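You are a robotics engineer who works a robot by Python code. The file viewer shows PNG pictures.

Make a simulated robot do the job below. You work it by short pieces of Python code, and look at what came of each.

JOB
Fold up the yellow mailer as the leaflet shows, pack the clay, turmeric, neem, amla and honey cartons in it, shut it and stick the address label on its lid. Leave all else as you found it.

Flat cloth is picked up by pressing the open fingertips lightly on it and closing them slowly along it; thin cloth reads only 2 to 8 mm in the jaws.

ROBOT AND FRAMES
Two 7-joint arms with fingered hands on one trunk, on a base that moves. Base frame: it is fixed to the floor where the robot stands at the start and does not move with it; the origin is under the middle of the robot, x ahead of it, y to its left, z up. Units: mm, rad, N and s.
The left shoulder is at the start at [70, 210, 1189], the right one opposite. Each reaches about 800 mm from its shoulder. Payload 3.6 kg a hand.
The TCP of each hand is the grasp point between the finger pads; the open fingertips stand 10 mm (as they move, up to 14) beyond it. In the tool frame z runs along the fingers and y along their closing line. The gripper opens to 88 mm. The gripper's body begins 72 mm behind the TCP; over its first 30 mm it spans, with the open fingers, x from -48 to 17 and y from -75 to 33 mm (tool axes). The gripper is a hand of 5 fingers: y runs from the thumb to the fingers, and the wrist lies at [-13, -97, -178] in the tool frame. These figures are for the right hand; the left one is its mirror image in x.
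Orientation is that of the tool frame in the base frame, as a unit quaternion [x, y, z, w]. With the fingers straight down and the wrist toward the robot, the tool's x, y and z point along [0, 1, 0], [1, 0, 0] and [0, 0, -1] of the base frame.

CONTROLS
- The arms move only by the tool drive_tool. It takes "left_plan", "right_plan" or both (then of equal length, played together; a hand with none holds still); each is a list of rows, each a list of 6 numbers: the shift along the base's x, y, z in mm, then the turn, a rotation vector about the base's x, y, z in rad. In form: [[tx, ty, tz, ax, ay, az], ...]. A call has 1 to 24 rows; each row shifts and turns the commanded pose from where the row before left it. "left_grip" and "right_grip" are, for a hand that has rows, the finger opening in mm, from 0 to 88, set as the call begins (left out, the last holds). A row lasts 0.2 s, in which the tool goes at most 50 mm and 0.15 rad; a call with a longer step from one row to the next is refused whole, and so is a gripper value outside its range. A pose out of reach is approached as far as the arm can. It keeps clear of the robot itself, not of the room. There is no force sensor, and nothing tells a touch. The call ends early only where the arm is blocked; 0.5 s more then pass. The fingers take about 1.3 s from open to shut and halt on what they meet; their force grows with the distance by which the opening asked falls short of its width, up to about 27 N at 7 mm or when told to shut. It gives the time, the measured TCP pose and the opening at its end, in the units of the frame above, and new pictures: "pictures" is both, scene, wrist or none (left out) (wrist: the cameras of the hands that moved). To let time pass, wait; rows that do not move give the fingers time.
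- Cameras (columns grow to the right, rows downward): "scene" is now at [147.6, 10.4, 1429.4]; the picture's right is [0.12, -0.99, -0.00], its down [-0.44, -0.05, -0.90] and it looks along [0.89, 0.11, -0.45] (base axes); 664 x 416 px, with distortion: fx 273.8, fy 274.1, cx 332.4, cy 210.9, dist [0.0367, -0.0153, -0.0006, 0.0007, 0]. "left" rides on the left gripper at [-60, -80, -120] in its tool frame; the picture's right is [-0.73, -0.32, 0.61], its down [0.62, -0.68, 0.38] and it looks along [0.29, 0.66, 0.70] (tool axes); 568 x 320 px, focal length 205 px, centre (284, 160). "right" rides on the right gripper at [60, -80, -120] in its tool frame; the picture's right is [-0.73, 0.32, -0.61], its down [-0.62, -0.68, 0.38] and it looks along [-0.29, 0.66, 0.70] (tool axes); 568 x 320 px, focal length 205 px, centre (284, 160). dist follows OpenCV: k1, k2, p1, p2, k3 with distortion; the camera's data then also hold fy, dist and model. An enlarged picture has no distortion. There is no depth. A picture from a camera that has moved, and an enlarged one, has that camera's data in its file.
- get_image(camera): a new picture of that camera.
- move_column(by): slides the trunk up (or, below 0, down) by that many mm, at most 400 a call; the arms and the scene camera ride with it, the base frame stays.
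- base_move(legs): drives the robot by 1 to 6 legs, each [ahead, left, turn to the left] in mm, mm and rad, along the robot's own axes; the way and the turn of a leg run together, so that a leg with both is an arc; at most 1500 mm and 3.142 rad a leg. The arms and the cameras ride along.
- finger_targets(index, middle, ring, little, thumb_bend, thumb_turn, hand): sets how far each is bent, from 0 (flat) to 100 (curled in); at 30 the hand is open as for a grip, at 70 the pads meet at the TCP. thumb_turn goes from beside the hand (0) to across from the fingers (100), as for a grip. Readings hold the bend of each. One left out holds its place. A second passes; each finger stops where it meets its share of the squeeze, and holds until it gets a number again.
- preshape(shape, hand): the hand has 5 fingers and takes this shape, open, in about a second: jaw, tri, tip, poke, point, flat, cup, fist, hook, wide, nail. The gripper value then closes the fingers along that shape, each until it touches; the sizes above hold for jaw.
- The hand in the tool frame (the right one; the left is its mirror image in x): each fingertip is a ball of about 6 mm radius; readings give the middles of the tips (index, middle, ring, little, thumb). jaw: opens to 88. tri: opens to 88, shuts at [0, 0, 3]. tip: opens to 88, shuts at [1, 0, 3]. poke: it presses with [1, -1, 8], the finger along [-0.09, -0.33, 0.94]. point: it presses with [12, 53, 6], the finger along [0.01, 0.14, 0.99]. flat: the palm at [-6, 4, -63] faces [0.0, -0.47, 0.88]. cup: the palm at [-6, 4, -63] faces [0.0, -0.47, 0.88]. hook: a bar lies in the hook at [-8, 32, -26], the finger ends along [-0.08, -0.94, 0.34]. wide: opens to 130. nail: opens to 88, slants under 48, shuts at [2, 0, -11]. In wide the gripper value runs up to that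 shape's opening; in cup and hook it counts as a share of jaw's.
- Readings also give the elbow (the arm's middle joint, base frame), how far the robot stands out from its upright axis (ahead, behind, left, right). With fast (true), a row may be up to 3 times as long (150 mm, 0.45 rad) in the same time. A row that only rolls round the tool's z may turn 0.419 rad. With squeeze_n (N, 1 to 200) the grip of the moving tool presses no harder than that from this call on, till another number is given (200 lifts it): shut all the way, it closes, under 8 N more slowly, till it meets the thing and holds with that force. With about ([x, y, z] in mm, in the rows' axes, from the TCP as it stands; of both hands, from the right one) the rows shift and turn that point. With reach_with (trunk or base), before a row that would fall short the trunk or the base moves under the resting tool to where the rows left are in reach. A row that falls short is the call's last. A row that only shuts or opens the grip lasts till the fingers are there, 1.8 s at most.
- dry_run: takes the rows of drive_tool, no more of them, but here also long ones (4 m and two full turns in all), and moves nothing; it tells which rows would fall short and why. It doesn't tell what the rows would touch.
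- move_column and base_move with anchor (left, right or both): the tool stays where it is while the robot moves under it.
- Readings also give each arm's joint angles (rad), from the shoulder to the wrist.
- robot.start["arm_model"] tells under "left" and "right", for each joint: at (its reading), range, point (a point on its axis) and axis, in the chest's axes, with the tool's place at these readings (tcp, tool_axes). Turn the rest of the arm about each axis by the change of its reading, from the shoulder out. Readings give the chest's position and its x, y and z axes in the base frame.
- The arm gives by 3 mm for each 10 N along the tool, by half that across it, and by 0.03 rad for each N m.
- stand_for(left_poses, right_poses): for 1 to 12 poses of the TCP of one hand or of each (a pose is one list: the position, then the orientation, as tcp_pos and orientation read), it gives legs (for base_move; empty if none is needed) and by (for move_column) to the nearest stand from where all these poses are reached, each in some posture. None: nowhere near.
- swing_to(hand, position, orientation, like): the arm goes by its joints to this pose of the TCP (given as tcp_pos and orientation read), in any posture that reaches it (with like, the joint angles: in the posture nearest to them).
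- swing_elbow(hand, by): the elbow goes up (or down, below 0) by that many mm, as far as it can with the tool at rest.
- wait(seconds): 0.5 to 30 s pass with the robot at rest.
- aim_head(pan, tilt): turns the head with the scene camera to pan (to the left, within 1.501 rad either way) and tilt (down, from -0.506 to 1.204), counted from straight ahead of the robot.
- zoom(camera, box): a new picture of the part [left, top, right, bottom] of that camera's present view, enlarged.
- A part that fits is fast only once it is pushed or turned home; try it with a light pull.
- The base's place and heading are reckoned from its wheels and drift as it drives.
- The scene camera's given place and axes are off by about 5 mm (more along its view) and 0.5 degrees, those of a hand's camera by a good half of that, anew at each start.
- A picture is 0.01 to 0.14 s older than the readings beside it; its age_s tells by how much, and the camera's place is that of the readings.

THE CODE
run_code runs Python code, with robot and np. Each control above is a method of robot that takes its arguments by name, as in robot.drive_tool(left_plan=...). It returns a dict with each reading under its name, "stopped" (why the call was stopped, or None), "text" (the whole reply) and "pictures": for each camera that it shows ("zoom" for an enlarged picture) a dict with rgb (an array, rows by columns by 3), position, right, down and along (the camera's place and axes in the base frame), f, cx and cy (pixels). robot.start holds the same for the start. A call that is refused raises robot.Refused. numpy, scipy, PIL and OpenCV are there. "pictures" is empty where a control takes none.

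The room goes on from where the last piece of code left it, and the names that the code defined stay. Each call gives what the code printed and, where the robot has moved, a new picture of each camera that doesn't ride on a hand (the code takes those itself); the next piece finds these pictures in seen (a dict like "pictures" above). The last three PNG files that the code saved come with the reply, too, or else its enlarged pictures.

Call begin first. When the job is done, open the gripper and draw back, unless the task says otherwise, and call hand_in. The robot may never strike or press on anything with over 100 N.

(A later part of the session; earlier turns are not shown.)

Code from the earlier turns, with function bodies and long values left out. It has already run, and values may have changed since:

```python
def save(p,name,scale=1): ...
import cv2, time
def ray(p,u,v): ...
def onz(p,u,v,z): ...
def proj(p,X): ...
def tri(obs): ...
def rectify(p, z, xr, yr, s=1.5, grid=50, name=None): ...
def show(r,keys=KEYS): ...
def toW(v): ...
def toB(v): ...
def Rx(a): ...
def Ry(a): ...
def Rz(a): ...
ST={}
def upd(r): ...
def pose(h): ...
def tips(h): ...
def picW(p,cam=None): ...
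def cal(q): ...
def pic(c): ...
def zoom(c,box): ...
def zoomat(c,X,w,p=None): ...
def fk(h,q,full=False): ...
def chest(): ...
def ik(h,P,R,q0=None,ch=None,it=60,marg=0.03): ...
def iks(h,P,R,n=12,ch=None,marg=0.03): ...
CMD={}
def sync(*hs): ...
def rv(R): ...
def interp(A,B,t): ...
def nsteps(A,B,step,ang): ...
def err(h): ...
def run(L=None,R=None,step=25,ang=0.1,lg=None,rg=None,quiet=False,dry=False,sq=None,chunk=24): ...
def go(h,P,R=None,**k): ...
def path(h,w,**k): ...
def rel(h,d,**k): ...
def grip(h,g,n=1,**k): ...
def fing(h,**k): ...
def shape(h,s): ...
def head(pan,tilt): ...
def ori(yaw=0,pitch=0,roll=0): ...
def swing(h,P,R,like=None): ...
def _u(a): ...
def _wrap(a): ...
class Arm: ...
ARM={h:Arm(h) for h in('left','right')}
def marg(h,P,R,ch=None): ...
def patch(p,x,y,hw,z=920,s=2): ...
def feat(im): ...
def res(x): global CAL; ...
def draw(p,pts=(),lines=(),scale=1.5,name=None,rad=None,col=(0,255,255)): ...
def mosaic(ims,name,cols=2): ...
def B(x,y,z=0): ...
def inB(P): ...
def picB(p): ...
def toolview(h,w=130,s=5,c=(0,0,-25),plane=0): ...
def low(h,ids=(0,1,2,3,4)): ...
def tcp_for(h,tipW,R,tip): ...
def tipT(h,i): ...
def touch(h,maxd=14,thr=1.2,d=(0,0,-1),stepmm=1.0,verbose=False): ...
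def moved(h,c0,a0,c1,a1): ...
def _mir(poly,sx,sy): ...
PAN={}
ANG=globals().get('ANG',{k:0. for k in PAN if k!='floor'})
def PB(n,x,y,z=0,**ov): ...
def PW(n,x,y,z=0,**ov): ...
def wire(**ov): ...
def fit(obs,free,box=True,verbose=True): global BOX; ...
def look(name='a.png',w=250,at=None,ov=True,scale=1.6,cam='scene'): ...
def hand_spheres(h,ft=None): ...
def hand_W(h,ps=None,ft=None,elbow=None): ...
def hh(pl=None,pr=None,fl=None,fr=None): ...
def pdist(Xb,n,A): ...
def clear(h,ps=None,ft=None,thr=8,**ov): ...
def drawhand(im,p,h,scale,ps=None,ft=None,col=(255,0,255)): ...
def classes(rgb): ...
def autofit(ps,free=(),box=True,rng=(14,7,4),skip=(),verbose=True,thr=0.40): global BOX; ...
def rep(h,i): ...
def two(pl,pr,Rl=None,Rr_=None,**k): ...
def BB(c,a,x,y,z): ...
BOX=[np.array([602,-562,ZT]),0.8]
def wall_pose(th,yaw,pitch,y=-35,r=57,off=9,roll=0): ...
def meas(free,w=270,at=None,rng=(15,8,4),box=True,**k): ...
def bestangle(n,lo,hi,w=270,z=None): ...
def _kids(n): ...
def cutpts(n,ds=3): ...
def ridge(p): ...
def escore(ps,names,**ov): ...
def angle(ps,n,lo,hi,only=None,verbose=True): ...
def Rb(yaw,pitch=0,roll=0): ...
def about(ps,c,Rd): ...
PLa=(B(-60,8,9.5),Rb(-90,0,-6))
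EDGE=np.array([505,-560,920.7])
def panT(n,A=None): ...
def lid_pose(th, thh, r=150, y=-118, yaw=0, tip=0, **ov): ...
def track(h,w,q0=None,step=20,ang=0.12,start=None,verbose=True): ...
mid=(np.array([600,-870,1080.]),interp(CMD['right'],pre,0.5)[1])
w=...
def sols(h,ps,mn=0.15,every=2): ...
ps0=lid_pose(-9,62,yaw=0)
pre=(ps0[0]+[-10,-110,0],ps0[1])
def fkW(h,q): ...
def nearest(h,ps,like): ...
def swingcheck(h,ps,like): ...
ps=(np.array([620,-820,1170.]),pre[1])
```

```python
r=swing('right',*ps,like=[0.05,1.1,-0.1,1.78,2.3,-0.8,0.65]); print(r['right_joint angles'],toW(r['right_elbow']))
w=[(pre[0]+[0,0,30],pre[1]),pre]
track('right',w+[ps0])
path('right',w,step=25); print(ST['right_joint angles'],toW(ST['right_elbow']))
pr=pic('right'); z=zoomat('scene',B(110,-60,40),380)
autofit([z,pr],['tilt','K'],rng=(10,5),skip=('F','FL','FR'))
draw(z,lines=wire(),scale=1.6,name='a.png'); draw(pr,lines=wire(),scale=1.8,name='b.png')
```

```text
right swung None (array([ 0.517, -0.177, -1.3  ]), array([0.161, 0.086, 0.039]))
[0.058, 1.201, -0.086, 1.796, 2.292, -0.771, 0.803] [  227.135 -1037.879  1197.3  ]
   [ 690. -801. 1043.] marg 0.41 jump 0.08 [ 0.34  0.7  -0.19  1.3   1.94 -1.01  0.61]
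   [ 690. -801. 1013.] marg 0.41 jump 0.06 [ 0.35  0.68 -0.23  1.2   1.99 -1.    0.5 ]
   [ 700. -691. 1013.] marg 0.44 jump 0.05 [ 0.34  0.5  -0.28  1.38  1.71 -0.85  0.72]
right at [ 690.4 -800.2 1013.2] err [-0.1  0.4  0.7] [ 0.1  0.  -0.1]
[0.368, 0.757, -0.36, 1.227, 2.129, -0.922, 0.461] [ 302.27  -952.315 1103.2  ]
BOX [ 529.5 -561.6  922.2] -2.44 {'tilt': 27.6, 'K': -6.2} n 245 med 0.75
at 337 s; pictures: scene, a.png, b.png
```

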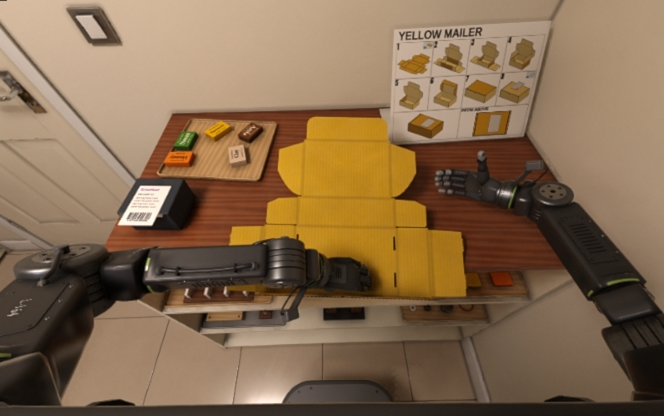

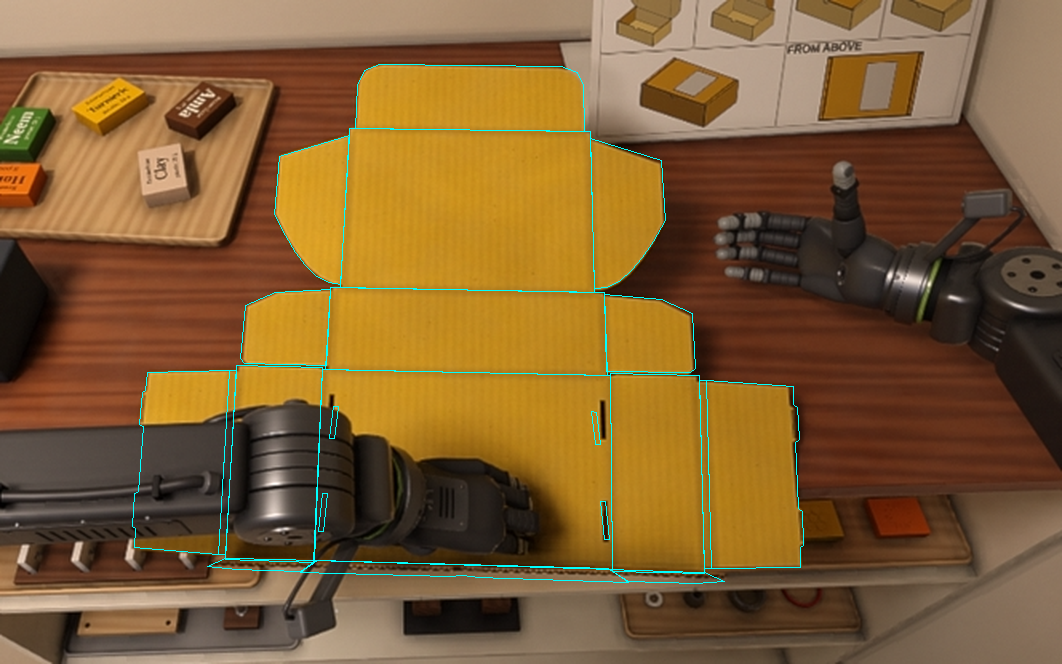

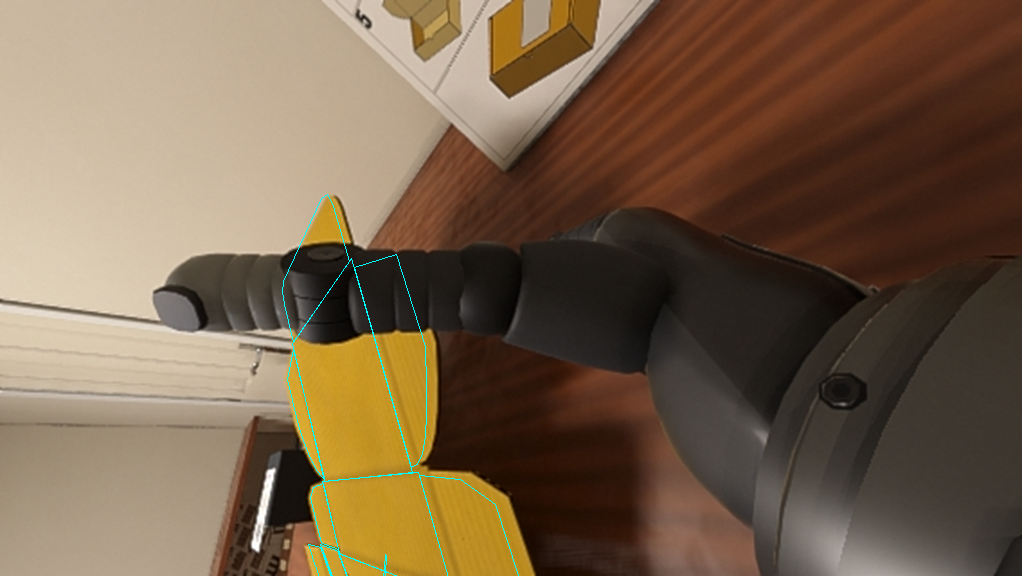

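```python
path('right',[ps0],step=12); print(clear('right',thr=15))
z=zoomat('scene',B(110,-60,40),380); ims=[draw(z,lines=wire(),scale=1)]
path('left',[about(PLa,EDGE,Ry(-a)) for a in(15,10,5,0)],step=4,ang=0.04)
rel('left',[0,0,6],step=3); print(low('left'))
ANG['tilt']=5; ANG['K']=18
z=zoomat('scene',B(90,-30,40),380); autofit(z,['tilt','K','lid'],rng=(20,10,5),skip=('F','FL','FR')); draw(z,lines=wire(),scale=1.6,name='a.png'); draw(pic('left'),lines=wire(),scale=1.8,name='b.png')
```

```text
right at [ 699.8 -690.1 1014. ] err [-0.6  0.6  1.5] [ 0.2  0.  -0.2]
{'DR': (9.9, 'f0')}
left at [ 472.  -552.9  930.7] err [ 1.5  0.9 -1. ] [-0.1  0.  -0.2]
left at [ 472.3 -553.8  935.5] err [ 1.8 -0.1 -2.2] [-0.1  0.  -0.2]
[ 4.4  3.3  4.7 19.3  6.4]
BOX [ 523.9 -561.8  922.2] -1.74 {'tilt': 24.0, 'K': 1.0, 'lid': -4.2} n 163 med 0.42
at 348 s; pictures: scene, a.png, b.png
```

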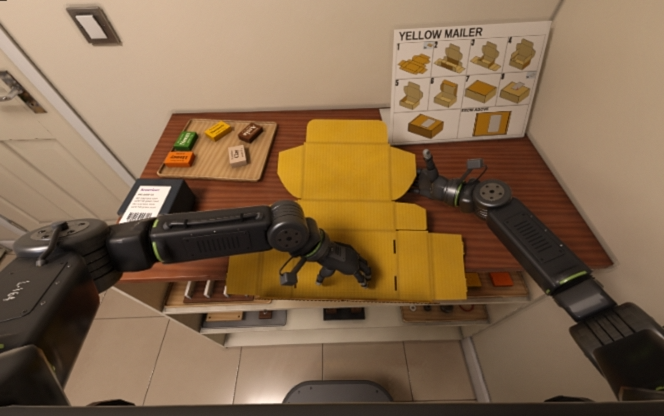

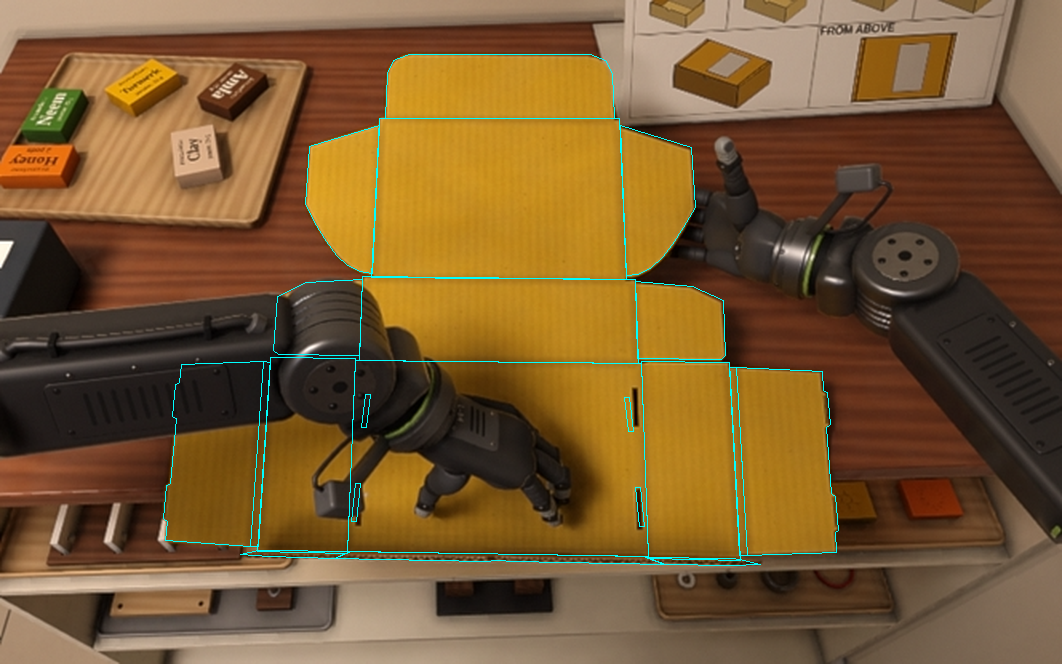

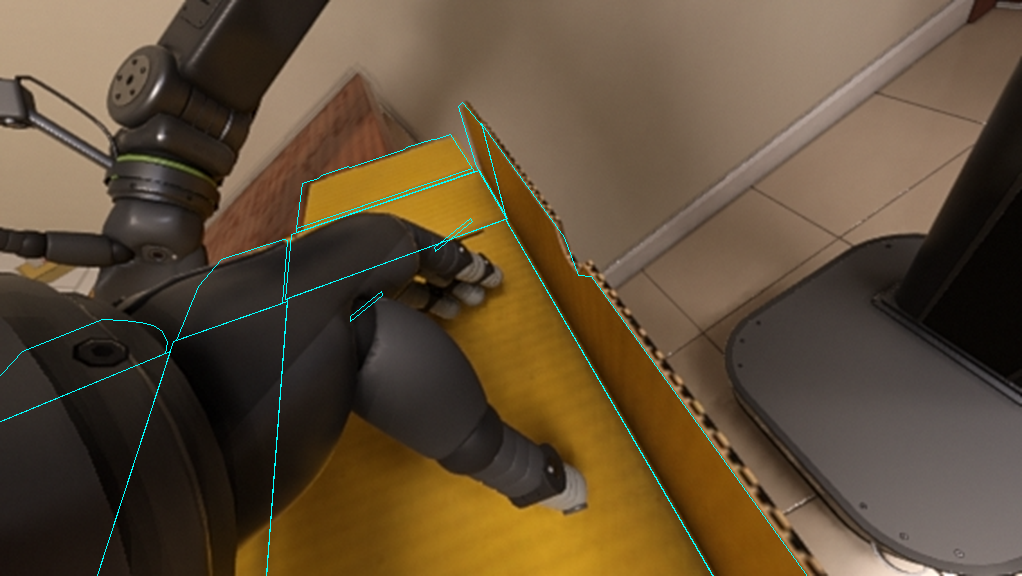

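```python
def wire(**ov):
    L=[[PW(n,x,y,**ov) for x,y in v[3]+v[3][:1]] for n,v in PAN.items()]
    for sx in(1,-1):
        for sy in(1,-1): L.append([PW('floor',sx*x,sy*y,**ov) for x,y in[(25,109.5),(56.5,109.5),(56.5,113.7),(25,113.7),(25,109.5)]])
    return L
RL=Rb(-90,-1,-2)
w=[(B(-45,8,40),RL),(B(8,8,55),RL)]
for p_ in w: print(clear('left',p_,thr=15))
path('left',w,step=12)
go('left',B(12,8,13),step=6); go('left',B(12,8,5),step=3); print(low('left'))
ANG['tilt']=0; ANG['K']=30
z=zoomat('scene',B(90,-30,40),380); autofit(z,['K','lid'],rng=(20,10,5),skip=('F','FL','FR')); draw(z,lines=wire(),scale=1.6,name='a.png')
```

```text
{}
{}
left at [ 534.  -556.   975.9] err [ 1.8 -2.  -1.3] [-0.2  0.2 -0.5]
left at [ 539.2 -555.2  937.2] err [ 3.1 -1.1  2. ] [-1.  -0.1 -0.2]
left at [ 538.3 -554.6  930.6] err [ 2.2 -0.5  3.4] [-1.4 -0.2 -0.2]
[-0.6 -0.7  1.3 17.3  1.1]
BOX [ 521.2 -563.9  922.2] -2.78 {'K': 34.0, 'lid': -5.3} n 219 med 0.55
at 357 s; pictures: scene, a.png
```

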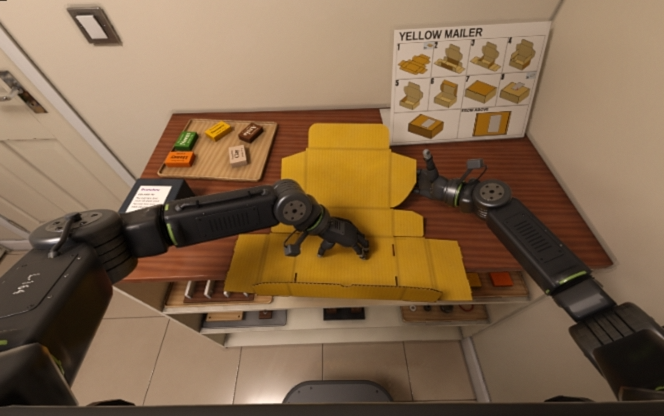

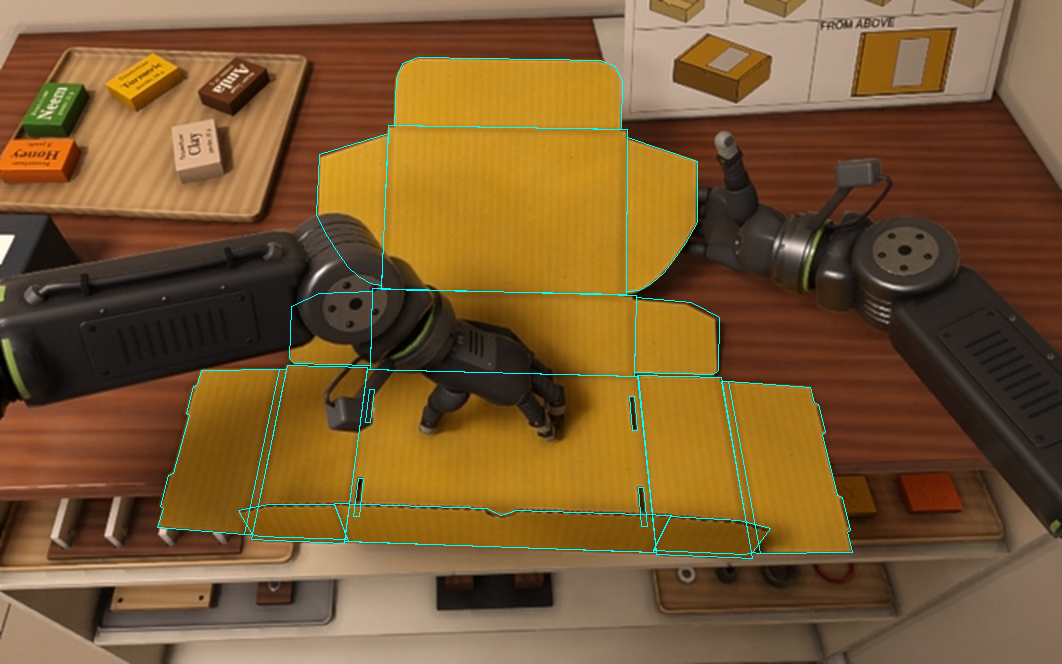

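```python
ANG['lid']=0
w=[lid_pose(th,thh,r=145,y=-112,yaw=5) for th,thh in[(36,62),(50,68),(65,76),(78,83),(88,90)]]
track('right',w)
for th,p_ in zip((36,50,65,78,88),w): print(clear('right',p_,K=th),clear('left',K=th,thr=25),hh(pr=p_))
path('right',w,step=10); print(err('left'))
ANG['K']=84
z=zoomat('scene',B(60,-30,110),400); autofit(z,['K','lid','DR'],rng=(20,10,5),skip=('F','FL','FR')); draw(z,lines=wire(),scale=1.6,name='a.png')
```

```text
[ 680. -687. 1019.] marg 0.68 jump 0.06 [ 0.38  0.68 -0.52  1.41  2.05 -0.74  0.58]
   [ 657. -686. 1041.] marg 0.71 jump 0.08 [ 0.28  0.72 -0.45  1.57  2.05 -0.68  0.54]
   [ 626. -685. 1058.] marg 0.76 jump 0.08 [ 0.15  0.75 -0.37  1.72  2.1  -0.62  0.4 ]
   [ 595. -683. 1066.] marg 0.68 jump 0.10 [ 0.02  0.76 -0.3   1.82  2.18 -0.58  0.21]
   [ 571. -682. 1066.] marg 0.64 jump 0.08 [-0.11  0.66 -0.15  1.88  2.14 -0.66  0.08]
{'lid': (2.1, 't1'), 'DR': (-5.3, 'f0')} {'floor': (-0.7, 't1'), 'table': (0.8, 't1')} (140.0, 't3', 't3')
{'lid': (2.1, 't1'), 'DR': (-3.4, 'f0')} {'floor': (-0.7, 't1'), 'table': (0.8, 't1')} (129.6, 'f3', 't3')
{'lid': (2.1, 't1'), 'DR': (-1.4, 'f0')} {'floor': (-0.7, 't1'), 'table': (0.8, 't1')} (117.1, 'palm', 't2')
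{'lid': (2.1, 't1'), 'DR': (-0.2, 'f0')} {'floor': (-0.7, 't1'), 'K': (21.8, 't3'), 'lid': (24.1, 'palm'), 'table': (0.8, 't1')} (105.8, 'palm', 't2')
{'lid': (2.1, 't1'), 'DR': (-0.7, 'f3')} {'floor': (-0.7, 't1'), 'K': (13.0, 'palm'), 'lid': (5.1, 'wrist'), 'T': (17.8, 'wrist'), 'DL': (5.1, 'wrist'), 'table': (0.8, 't1')} (99.5, 'palm', 't2')
right at [ 571.3 -680.6 1066.9] err [0.4 1.4 0.5] [ 0.1  0.2 -0.2]
(array([ 3.305, -2.192,  4.5  ]), array([-1.688, -0.226, -0.316]))
BOX [ 520.6 -564.3  922.2] -3.13 {'K': 86.1, 'lid': 5.0, 'DR': 5.4} n 210 med 0.49
at 363 s; pictures: scene, a.png
```

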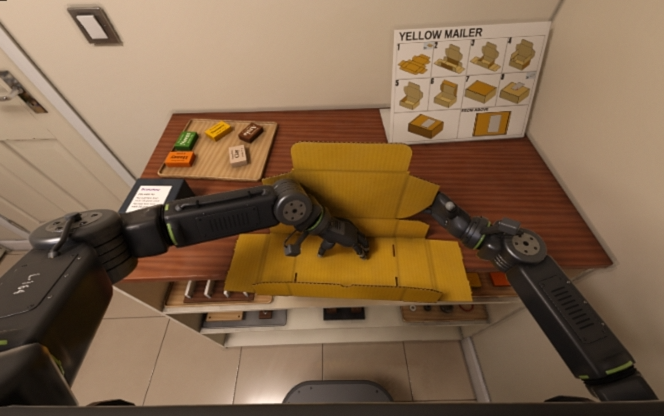

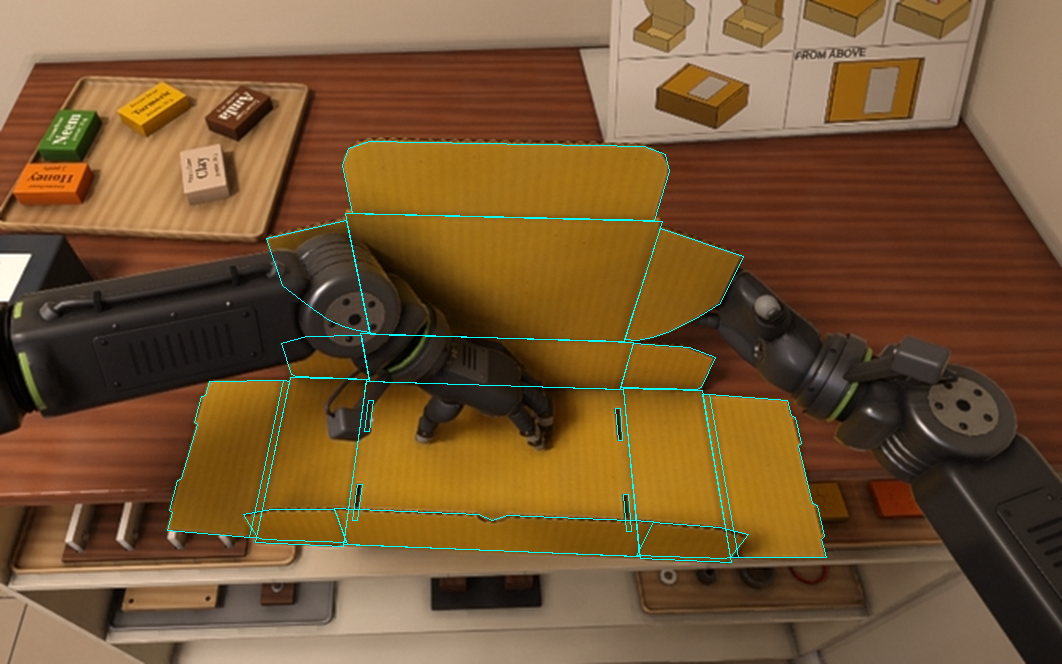

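```python
w=[lid_pose(th,thh,r=145,y=-112,yaw=5,lid=0) for th,thh in[(75,83),(60,76),(45,68)]]
w.append((w[-1][0]+[0,-90,0],w[-1][1]))
path('right',w,step=14)
ANG.update(K=56,lid=0,DR=0)
z=zoomat('scene',B(60,-30,90),400); autofit(z,['K','lid'],rng=(25,12,5),skip=('F','FL','FR'))
RL=Rb(-90,-1,5)
go('left',B(20,14,16),RL,step=5); print(low('left'))
for x in(45,50,55): print(x,clear('left',(B(x,14,16),RL),thr=10))
```

```text
right at [ 664.1 -776.8 1032.2] err [-0.1  0.3 -1.3] [-0.1 -0.1  0.1]
BOX [ 520.5 -564.1  922.2] -3.11 {'K': 57.0, 'lid': -6.0} n 226 med 0.45
left at [ 543.9 -552.2  937.8] err [ 2.6 -1.  -0.4] [-0.2  0.3 -0.3]
[ 5.   6.  10.  27.5  9.3]
45 {'floor': (5.2, 't0'), 'table': (6.7, 't0')}
50 {'floor': (5.2, 't0'), 'K': (5.8, 't2'), 'table': (6.7, 't0')}
55 {'floor': (5.2, 't0'), 'K': (1.6, 't2'), 'table': (6.7, 't0')}
at 373 s; pictures: scene, 404_zoom.png
```

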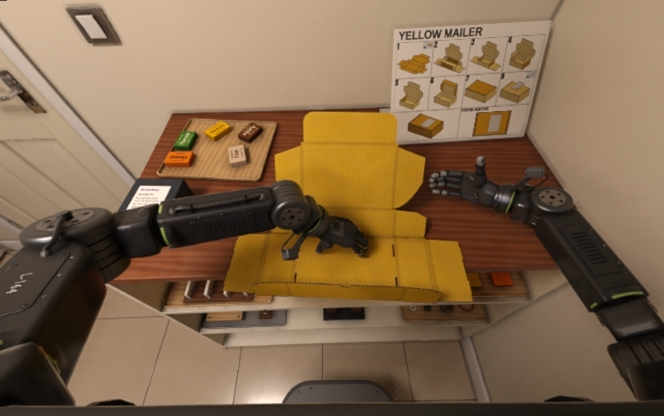

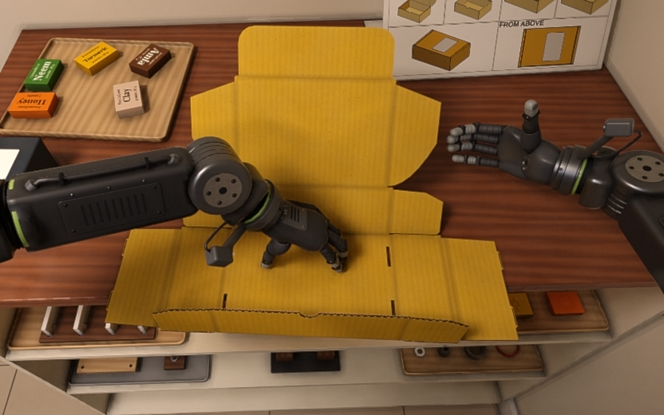

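```python
rel('right',[0,-30,20],step=20)
go('left',B(57,14,16),step=8); rel('left',[66,0,0],step=6)
BOX[0]=BOX[0]+[65,0,0]; BOX[1]=0
rel('left',[-40,0,10],step=12)
z=zoomat('scene',B(60,-30,90),400); autofit(z,['K','lid'],rng=(25,12,5),skip=('F','FL','FR')); angle(z,'F',70,110); draw(z,lines=wire(),scale=1.6,name='a.png')
```

```text
right at [ 664.3 -806.6 1052.4] err [ 0.1  0.5 -1.1] [ 0.  -0.1 -0. ]
left at [ 579.4 -555.4  936.6] err [ 1.2 -2.2 -1.6] [-0.2  0.3 -0.3]
left at [ 647.5 -555.3  937.2] err [ 3.3 -2.  -1. ] [-0.2  0.2 -0.2]
left at [ 605.1 -554.7  947.6] err [ 0.9 -1.4 -0.6] [-0.3  0.1 -0.2]
BOX [ 580.7 -575.5  922.2] 6.23 {'K': 55.3, 'lid': -10.7} n 231 med 0.59
F 92.0 score 0.14 med 0.06
at 383 s; pictures: scene, a.png
```

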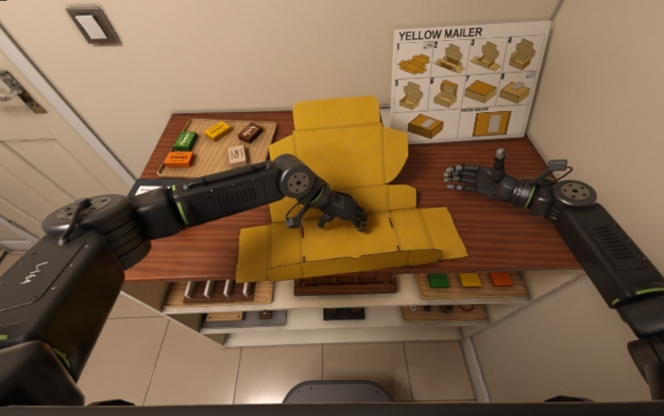

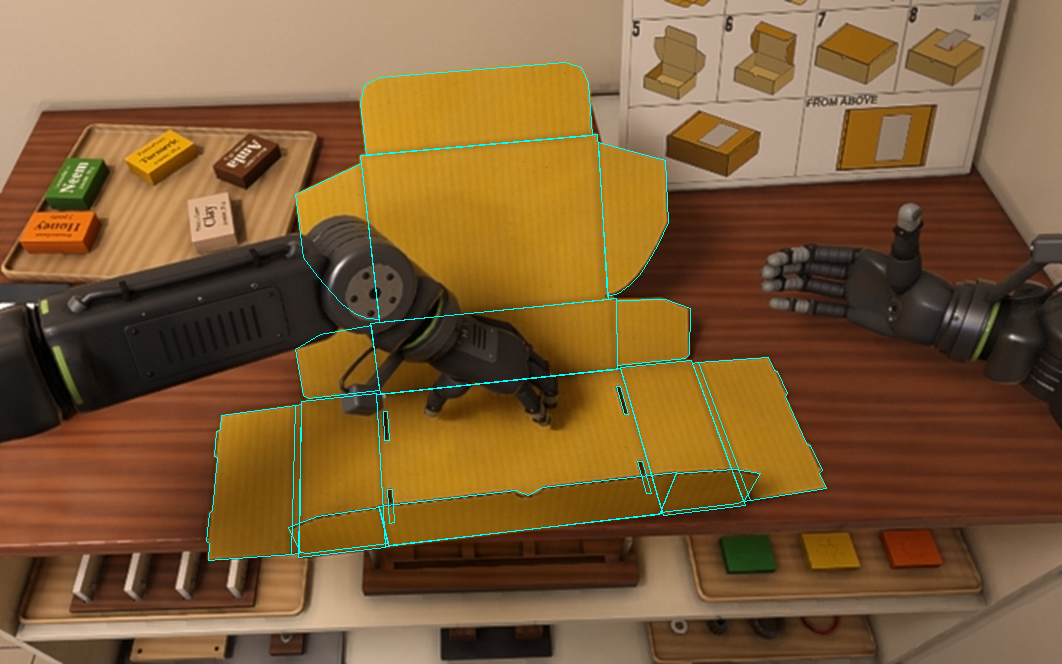

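```python
go('left',B(-5,60,110),Rb(-88,5,0),step=20)
shape('left','flat'); robot.wait(seconds=0.5); s=pic('scene'); print(ST['left_fingertips'])
for pitch in(5,12):
  for yaw in(-90,-80):
    RL=Rb(yaw,pitch,0); PL=tcp_for('left',B(-8,45,4),RL,tipT('left',1))
    print(pitch,yaw,round(marg('left',PL,RL),2),clear('left',(PL,RL),thr=15,K=135,lid=8))
```

```text
left at [ 571.2 -516.4 1030.2] err [ 2.  0. -2.] [-0.2  0.2 -0.3]
[[-9.3, 78.2, -17.9], [8.4, 85.2, -11.5], [27.1, 80.1, -18.1], [44.8, 61.5, -29.2], [-39.9, 44.4, -37.4]]
5 -90 0.75 {'floor': (-2.0, 't1'), 'F': (12.8, 't4'), 'K': (-5.5, 'f3'), 'lid': (-7.3, 'f3'), 'KL': (3.0, 'palm'), 'DL': (-16.8, 'palm'), 'table': (-0.5, 't1')}
5 -80 0.63 {'floor': (-2.0, 't1'), 'F': (6.1, 't4'), 'K': (2.1, 'f3'), 'lid': (-3.9, 'f3'), 'FL': (11.0, 'thumbbase'), 'KL': (9.9, 'f3'), 'DL': (-17.2, 'wrist'), 'table': (-0.5, 't1')}
12 -90 0.82 {'floor': (-2.0, 't1'), 'F': (13.0, 't4'), 'K': (-4.8, 'f3'), 'lid': (-3.5, 'f3'), 'KL': (-4.0, 'palm'), 'DL': (-9.3, 'palm'), 'table': (-0.5, 't1')}
12 -80 0.68 {'floor': (-2.0, 't1'), 'F': (5.8, 't4'), 'K': (5.5, 'f3'), 'lid': (3.6, 'f3'), 'FL': (10.5, 'thumbbase'), 'KL': (8.2, 'f3'), 'DL': (-5.3, 'palm'), 'table': (-0.5, 't1')}
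at 388 s; pictures: scene
```

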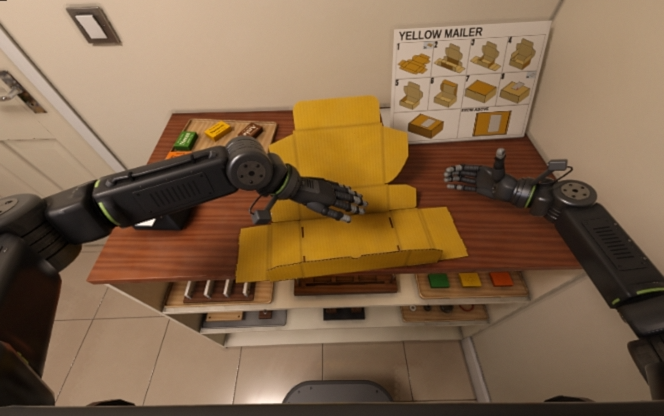

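```python
best=[]
for pitch in(6,12):
  for yaw in(-88,-82):
    for x in(-18,-10):
      for y in(65,85):
        RL=Rb(yaw,pitch,0); PL=tcp_for('left',B(x,y,4),RL,tipT('left',1)); c_=clear('left',(PL,RL),thr=30,K=128,lid=7)
        c2={k:v for k,v in c_.items() if k not in('floor','table','SL','PL','IL')}
        best.append((min(v[0] for v in c2.values()),pitch,yaw,x,y,c_))
best.sort(key=lambda a:-a[0])
for b in best[:4]: print(b)
```

```text
(7.7, 12, -88, -10, 85, {'floor': (-2.0, 't1'), 'F': (14.1, 't4'), 'K': (16.2, 'f3'), 'lid': (22.5, 'f3'), 'FL': (9.4, 't4'), 'KL': (7.7, 'palm'), 'SL': (11.2, 't3'), 'PL': (28.7, 'thumbbase'), 'DL': (14.7, 'f3'), 'table': (-0.5, 't1')})
(7.2, 6, -88, -10, 85, {'floor': (-2.0, 't1'), 'F': (12.8, 't4'), 'K': (12.1, 'f3'), 'lid': (17.3, 'f3'), 'FL': (9.3, 't4'), 'KL': (7.2, 'f3'), 'SL': (14.3, 't3'), 'DL': (8.3, 'f3'), 'table': (-0.5, 't1')})
(6.3, 12, -88, -10, 65, {'floor': (-2.0, 't1'), 'F': (9.4, 't4'), 'K': (9.8, 'f3'), 'lid': (11.6, 'f3'), 'FL': (10.7, 't4'), 'KL': (6.6, 'palm'), 'SL': (16.0, 't4'), 'DL': (6.3, 'palm'), 'table': (-0.5, 't1')})
(5.2, 6, -82, -10, 85, {'floor': (-2.0, 't1'), 'F': (6.5, 't4'), 'K': (16.5, 'f3'), 'lid': (21.5, 'f3'), 'FL': (5.2, 't4'), 'KL': (11.9, 'f3'), 'SL': (13.4, 't3'), 'DL': (10.9, 'palm'), 'table': (-0.5, 't1')})
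at 388 s; pictures: none, as the robot has not moved
```

```python
go('left',B(-15,165,100),Rb(-88,0,0),step=20)
shape('left','wide'); robot.wait(seconds=1); s=pic('scene'); print(ST['left_fingertips'])
for x,y in[(-20,165),(-28,165),(-28,172)]:
    RL=Rb(-88,0,0); PL=B(x,y,-5)
    print(x,y,round(marg('left',PL,RL),2),clear('left',(PL,RL),thr=20,K=128,lid=7))
```

```text
left at [ 549.2 -414.4 1020. ] err [ 1.4 -1.2 -2.2] [-0.3  0.1 -0. ]
[[-4.5, 69.7, -9.6], [9.3, 73.5, -11.3], [22.7, 73.6, -15.4], [38.9, 64.7, -31.2], [-7.2, -64.7, -7.2]]
-20 165 0.67 {'floor': (-1.4, 't0'), 'K': (6.2, 'f3'), 'lid': (8.3, 'f3'), 'KL': (7.0, 'f3'), 'SL': (17.8, 't0'), 'IL': (-4.3, 't4'), 'DL': (-4.4, 'palm'), 'table': (-2.8, 't4')}
-28 165 0.64 {'floor': (-1.4, 't0'), 'K': (14.0, 'f3'), 'lid': (12.8, 'f3'), 'KL': (15.0, 'f3'), 'SL': (17.8, 't0'), 'IL': (-4.3, 't4'), 'DL': (-5.4, 'palm'), 'table': (-2.8, 't4')}
-28 172 0.64 {'floor': (-1.4, 't0'), 'K': (15.7, 'f3'), 'lid': (17.3, 'f3'), 'KL': (15.3, 'f3'), 'SL': (11.0, 't0'), 'IL': (-4.3, 't4'), 'DL': (-1.0, 'palm'), 'table': (-2.8, 't4')}
at 392 s; pictures: scene
```

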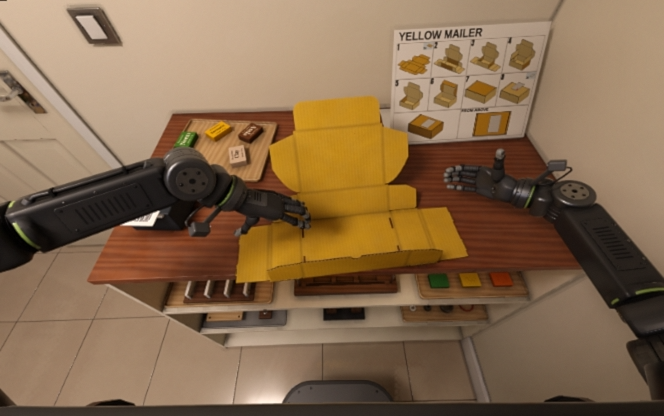

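```python
RL=Rb(-88,-1,0)
go('left',B(-20,176,15),RL,step=20); go('left',B(-20,176,-2),step=6); print(low('left')); go('left',B(-20,176,-9),step=3); print(low('left'),inB(tips('left')).round())
p0=lid_pose(42,68,r=145,y=-112,yaw=5,lid=-10)
pa=(p0[0]+Rz(BOX[1])@[0,-100,0],p0[1])
print(clear('right',pa,thr=25),clear('right',p0,thr=25))
path('right',[pa,p0],step=15)
w=[lid_pose(th,thh,r=140,y=-112,yaw=5,lid=0) for th,thh in[(55,72),(70,80),(88,90),(100,97),(110,104)]]
track('right',w); path('right',w,step=10); print(err('left'))
ANG.update(K=106,lid=6)
z=zoomat('scene',B(30,-30,110),420); autofit(z,['K','lid','DR'],rng=(20,10,5),skip=('F','FL','FR')); draw(z,lines=wire(),scale=1.6,name='a.png')
```

```text
left at [ 544.5 -404.   935. ] err [ 2.8 -1.3 -2.2] [-0.3  0.3 -0.1]
left at [ 544.1 -404.2  918.8] err [ 2.4 -1.5 -1.4] [-0.1  0.2 -0.1]
[ 1.2  0.6  3.7 21.7  4.5]
left at [ 543.1 -404.3  915.7] err [ 1.4 -1.6  2.5] [-1.2 -0.1 -0. ]
[ 0.8  0.9  2.1 20.   0. ] [[-21. 104.   7.]
 [ -8. 102.   7.]
 [  7. 103.   8.]
 [ 22. 110.  26.]
 [-22. 244.   6.]]
{} {'DR': (13.8, 'palm')}
Traceback (most recent call last):
  File "code63", line 7, in <module>
    path('right',[pa,p0],step=15)
    ~~~~^^^^^^^^^^^^^^^^^^^^^^^^^
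RuntimeError: unreachable right row 6/15 [ 751.619 -776.062 1021.76 ]
at 396 s; pictures: scene
```

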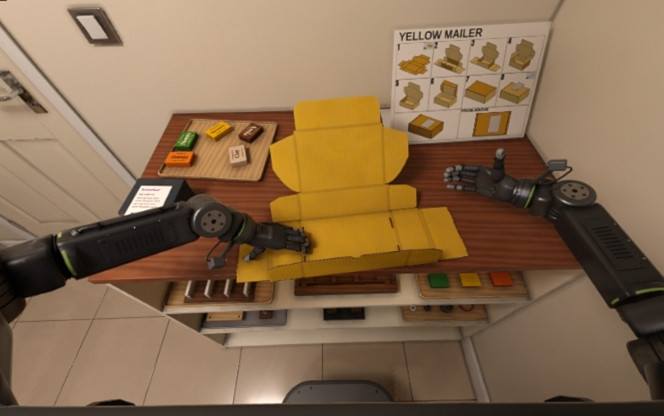

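```python
for yw,y in[(-5,-120),(-12,-128)]:
    p0=lid_pose(46,70,r=145,y=y,yaw=yw,lid=-10); pa=(p0[0]+Rz(BOX[1])@[0,-70,0],p0[1])
    print(yw,marg('right',*pa),marg('right',*p0),clear('right',pa,thr=15),clear('right',p0,thr=15))
    track('right',[pa,p0])
```

```text
-5 0.49302742161829505 0.6718289412040996 {} {'DR': (7.7, 'palm')}
   [ 755. -744. 1024.] marg 0.44 jump 0.10 [ 0.69  0.57 -0.57  0.88  2.19 -0.96  0.21]
   [ 747. -674. 1024.] marg 0.50 jump 0.06 [ 0.6   0.5  -0.52  1.09  2.   -0.81  0.37]
-12 0.6583645432008693 0.8294121204248124 {} {'DR': (8.5, 'f0')}
   [ 756. -747. 1024.] marg 0.46 jump 0.06 [ 0.58  0.61 -0.5   1.07  2.06 -0.79  0.35]
   [ 748. -677. 1024.] marg 0.66 jump 0.06 [ 0.52  0.52 -0.48  1.24  1.83 -0.67  0.54]
at 396 s; pictures: none, as the robot has not moved
```

```python
p0=lid_pose(46,70,r=145,y=-120,yaw=-5,lid=-10); pa=(p0[0]+Rz(BOX[1])@[0,-75,0],p0[1])
path('right',[pa,p0],step=15)
def KP(th,thh,yw=5): return lid_pose(th,thh,r=140,y=-114,yaw=yw,lid=0)
w=[KP(55,74,-2),KP(70,80,2),KP(88,90),KP(100,97),KP(110,104)]
track('right',w); path('right',w,step=10); print(err('left'))
ANG.update(K=106,lid=6)
z=zoomat('scene',B(30,-30,110),420); autofit(z,['K','lid','DR'],rng=(20,10,5),skip=('F','FL','FR')); draw(z,lines=wire(),scale=1.6,name='a.png')
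```

```text
right at [ 746.6 -673.4 1023.4] err [-0.6  0.8 -0.7] [ 0.   0.1 -0.2]
   [ 719. -673. 1043.] marg 0.59 jump 0.07 [ 0.51  0.55 -0.47  1.25  2.03 -0.83  0.36]
   [ 689. -679. 1058.] marg 0.54 jump 0.07 [ 0.44  0.59 -0.42  1.33  2.13 -0.88  0.23]
   [ 648. -686. 1062.] marg 0.50 jump 0.08 [ 0.32  0.63 -0.37  1.43  2.26 -0.91 -0.01]
   [ 621. -689. 1059.] marg 0.50 jump 0.09 [ 0.22  0.64 -0.32  1.5   2.35 -0.92 -0.2 ]
   [ 600. -691. 1051.] marg 0.42 jump 0.10 [ 0.15  0.64 -0.31  1.51  2.45 -0.95 -0.4 ]
right at [ 600.3 -691.5 1049.8] err [ 0.7 -0.5 -0.9] [ 0.1 -0.2 -0.5]
(array([ 2.672, -3.055,  3.4  ]), array([-1.571, -0.202, -0.496]))
BOX [ 575.1 -577.3  922.2] 3.84 {'K': 102.3, 'lid': 3.8, 'DR': 0.9} n 211 med 0.85
at 404 s; pictures: scene, a.png
```

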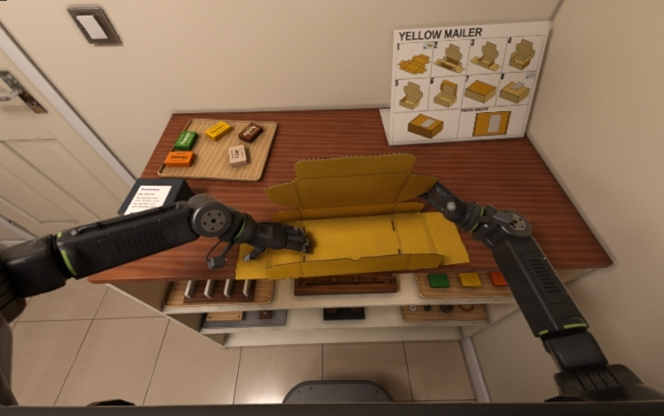

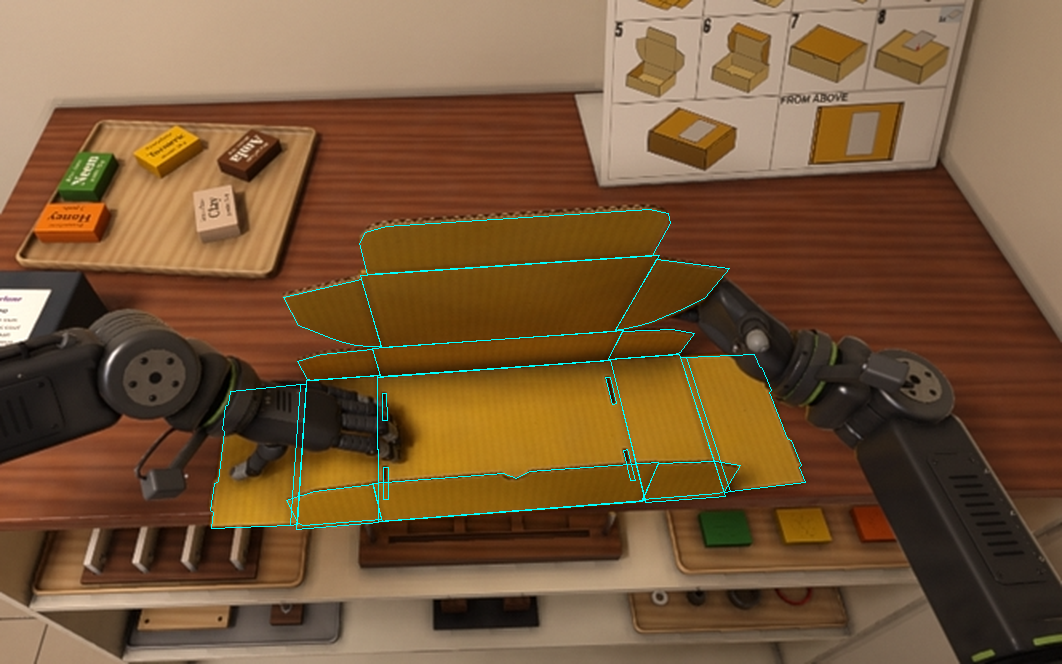

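```python
rel('left',[0,0,-4],step=2); print(low('left'))
w=[KP(115,106),KP(122,110),KP(129,114)]
track('right',w); path('right',w,step=7); print(err('left'))
ANG.update(K=122,lid=6)
z=zoomat('scene',B(0,-30,90),420); autofit(z,['K','lid'],rng=(20,10,5),skip=('F','FL','FR')); draw(z,lines=wire(),scale=1.6,name='a.png')
pl=pic('left'); angle([z,pl],'K',100,140,only=['K','KL','KR']); angle([z,pl],'lid',-10,20); draw(pl,lines=wire(),scale=1.8,name='b.png')
```

```text
left at [ 543.3 -406.2  915.5] err [ 1.6 -3.4  6.3] [-1.5 -0.2 -0.5]
[-0.4  0.7  2.2 20.1 -0.5]
   [ 581. -690. 1047.] marg 0.41 jump 0.08 [ 0.02  0.5  -0.1   1.59  2.25 -1.   -0.34]
   [ 567. -691. 1039.] marg 0.34 jump 0.09 [-0.02  0.45 -0.05  1.59  2.24 -1.07 -0.43]
   [ 554. -692. 1030.] marg 0.31 jump 0.12 [-0.05  0.44 -0.05  1.57  2.29 -1.11 -0.55]
right at [ 555.  -693.2 1029.7] err [ 0.8 -1.1  0.1] [-0.2 -0.1 -0.2]
(array([ 1.85 , -3.308,  6.7  ]), array([-1.83 , -0.524, -0.61 ]))
BOX [ 578.4 -576.6  922.2] 3.66 {'K': 124.3, 'lid': 0.3} n 474 med 0.38
K 125.0 score 0.21 med 0.13
lid 2.0 score 0.13 med 0.05
at 408 s; pictures: scene, a.png, b.png
```

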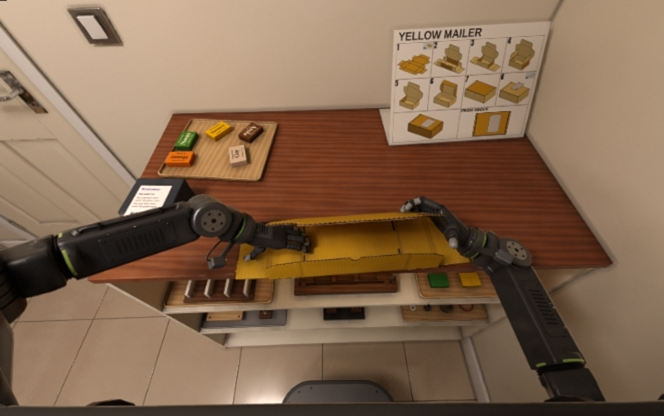

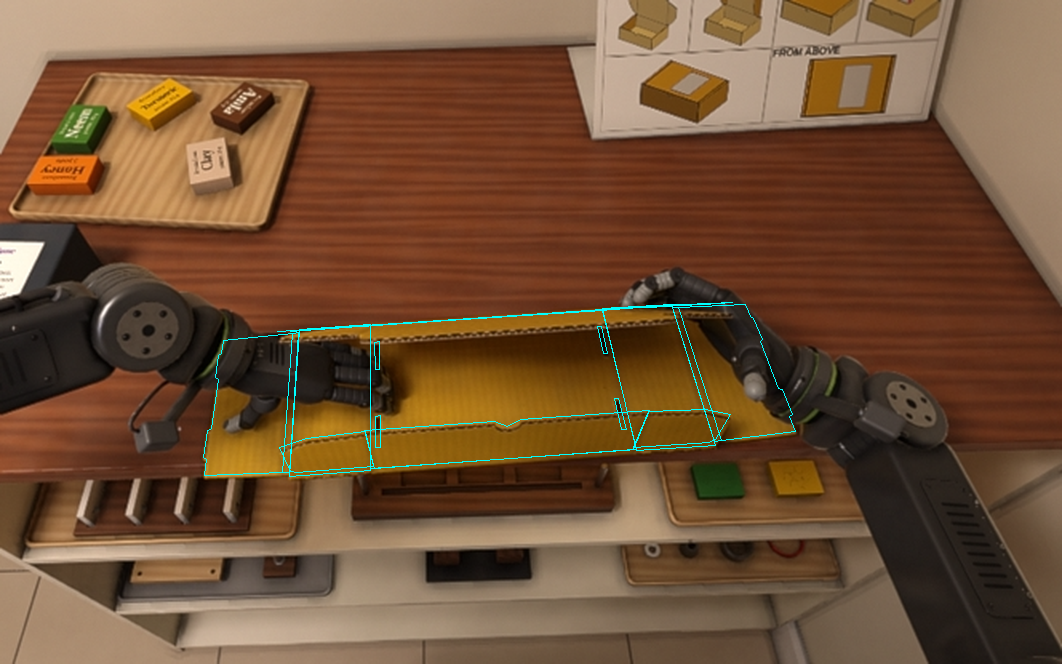

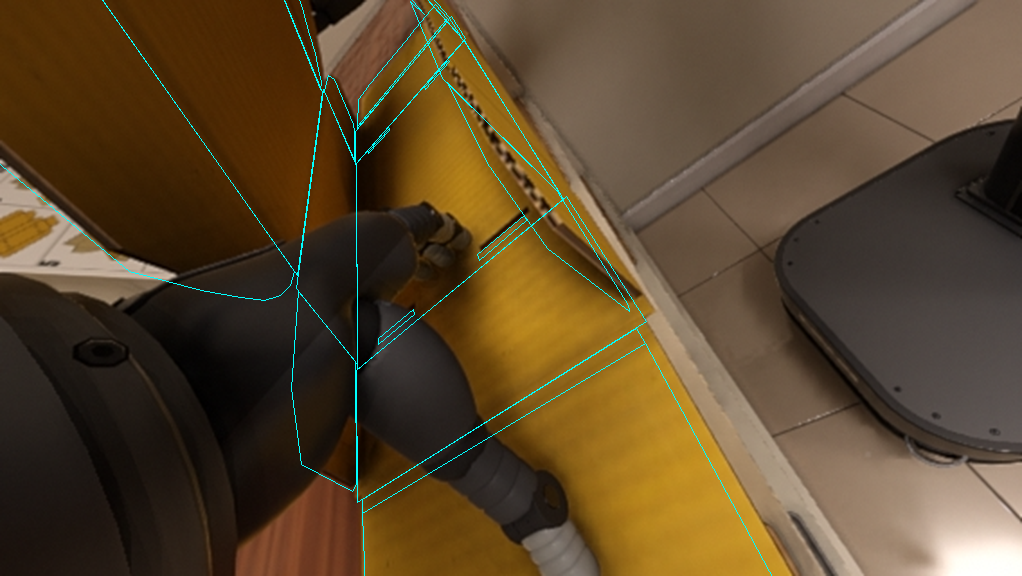

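```python
w=[KP(115,106),KP(100,97),KP(85,88,3),KP(72,82,0)]
path('right',w,step=12)
ANG.update(K=88,lid=2)
z=zoomat('scene',B(30,-30,110),420); autofit(z,['K','lid'],rng=(20,10,5),skip=('F','FL','FR')); angle(z,'F',70,110); draw(z,lines=wire(),scale=1.6,name='a.png')
```

```text
right at [ 677.6 -681.  1058.4] err [ 0.2 -0.5  0.5] [-0.1  0.  -0. ]
BOX [ 574.9 -577.2  922.2] 3.83 {'K': 83.7, 'lid': 1.0} n 231 med 0.73
F 93.0 score 0.14 med 0.07
at 411 s; pictures: scene, a.png
```

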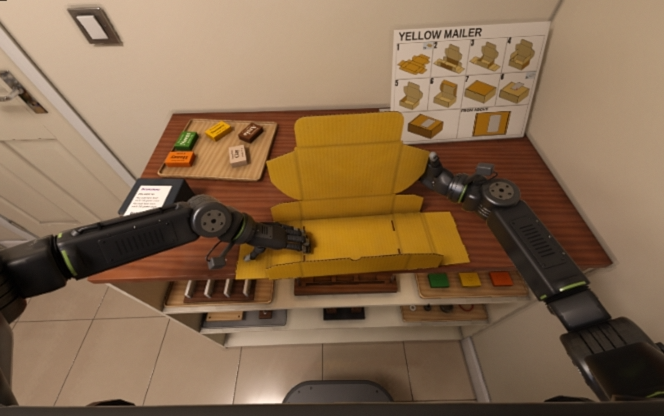

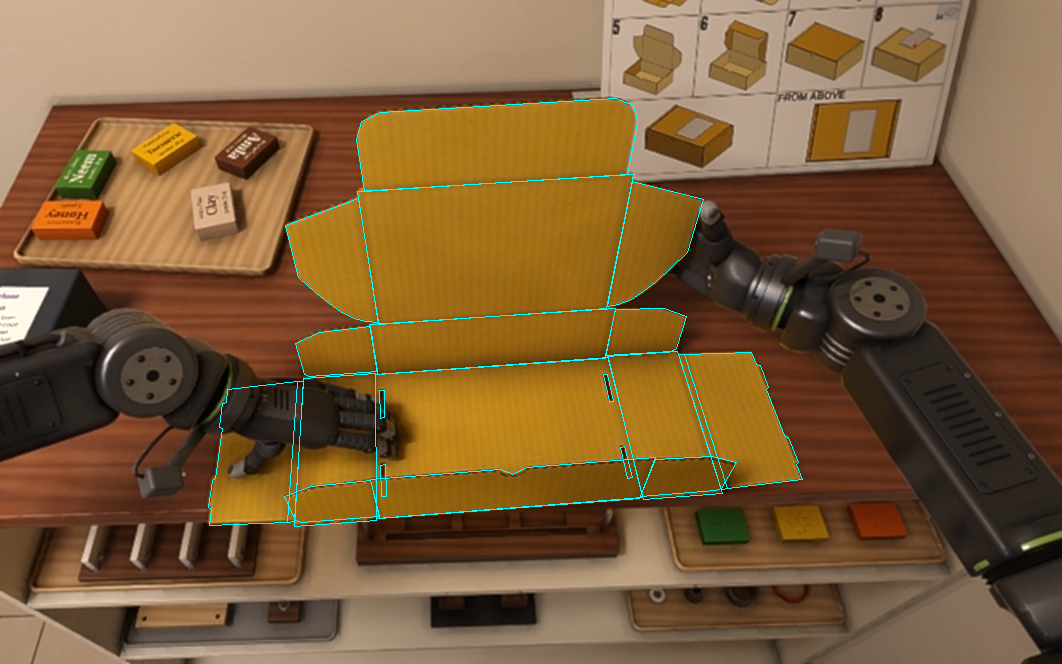

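```python
lib8=r'''
def slotpos(p,sx,sy,hw=16):
    c0=B(40.75*sx,111.6*sy,-0.6); q=picB(p)
    im=np.array(rectify(q,-0.6,(40.75*sx-22-hw,40.75*sx+22+hw),(111.6*sy-8-hw,111.6*sy+8+hw),3,0)).astype('f4')
    g=np.log(im[...,1]+10); T=np.ones((132,48),'f4'); T[66-47:66+47,24-6:24+6]=0; T=cv2.GaussianBlur(T,(0,0),1.5)
    c=cv2.matchTemplate(g,T,cv2.TM_CCOEFF_NORMED); a,b=np.unravel_index(c.argmax(),c.shape)
    return np.array([40.75*sx+hw-(a-.5)/3,111.6*sy+hw-(b-.5)/3]),float(c.max())
def locate(p,hw=16,thr=0.62):
    global BOX
    A=[];Bq=[];sc=[]
    for sx in(1,-1):
        for sy in(1,-1):
            q,s=slotpos(p,sx,sy,hw); sc.append(round(s,2))
            if s>thr: A.append([40.75*sx,111.6*sy]);Bq.append(q)
    A=np.array(A);Bq=np.array(Bq)
    if len(A)<2: print('too few slots',sc); return
    a=A-A.mean(0);b=Bq-Bq.mean(0); th=np.degrees(np.arctan2(np.cross(np.c_[a,0*a[:,0]],np.c_[b,0*b[:,0]])[:,2].sum(),(a*b).sum()))
    t=Bq.mean(0)-Rz(th)[:2,:2]@A.mean(0); r=np.linalg.norm(A@Rz(th)[:2,:2].T+t-Bq,axis=1)
    BOX=[B(t[0],t[1],0),BOX[1]+th]; print('slots',sc,'BOX',BOX[0].round(1),round(BOX[1],2),'res',r.round(1))
'''
open('lib8.py','w').write(lib8); exec(lib8)
locate(zoomat('scene',B(0,0,0),200))
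w=[KP(85,88,3),KP(100,97),KP(115,106),KP(125,112),KP(134.5,117)]
path('right',w,step=10)
w=[KP(125,112),KP(115,106),KP(100,97),KP(85,88,3),KP(74,82,0)]
w.append((w[-1][0]+Rz(BOX[1])@[0,-85,0],w[-1][1]))
path('right',w,step=12)
locate(zoomat('scene',B(0,0,0),200))
z=zoomat('scene',B(30,-30,110),400); autofit(z,['K','lid','DR','DL','T','KR','KL'],box=False,rng=(10,5),skip=('F','FL','FR')); angle(z,'F',70,110); draw(z,lines=wire(),scale=1.6,name='a.png')
```

```text
too few slots [0.38, 0.97, 0.46, 0.54]
right at [ 540.6 -693.1 1018.9] err [-0.1 -0.2  1.1] [ 0.1 -0.1 -0. ]
right at [ 675.5 -765.5 1060. ] err [-0.2  0.4  0.4] [-0.   0.1 -0.2]
too few slots [0.38, 0.97, 0.46, 0.54]
BOX [ 574.9 -577.2  922.2] 3.83 {'K': 91.9, 'lid': -1.1, 'DR': 3.6, 'DL': 1.9, 'T': 4.9, 'KR': 0.5, 'KL': -1.0} n 184 med 0.66
F 93.0 score 0.14 med 0.07
at 420 s; pictures: scene, a.png
```

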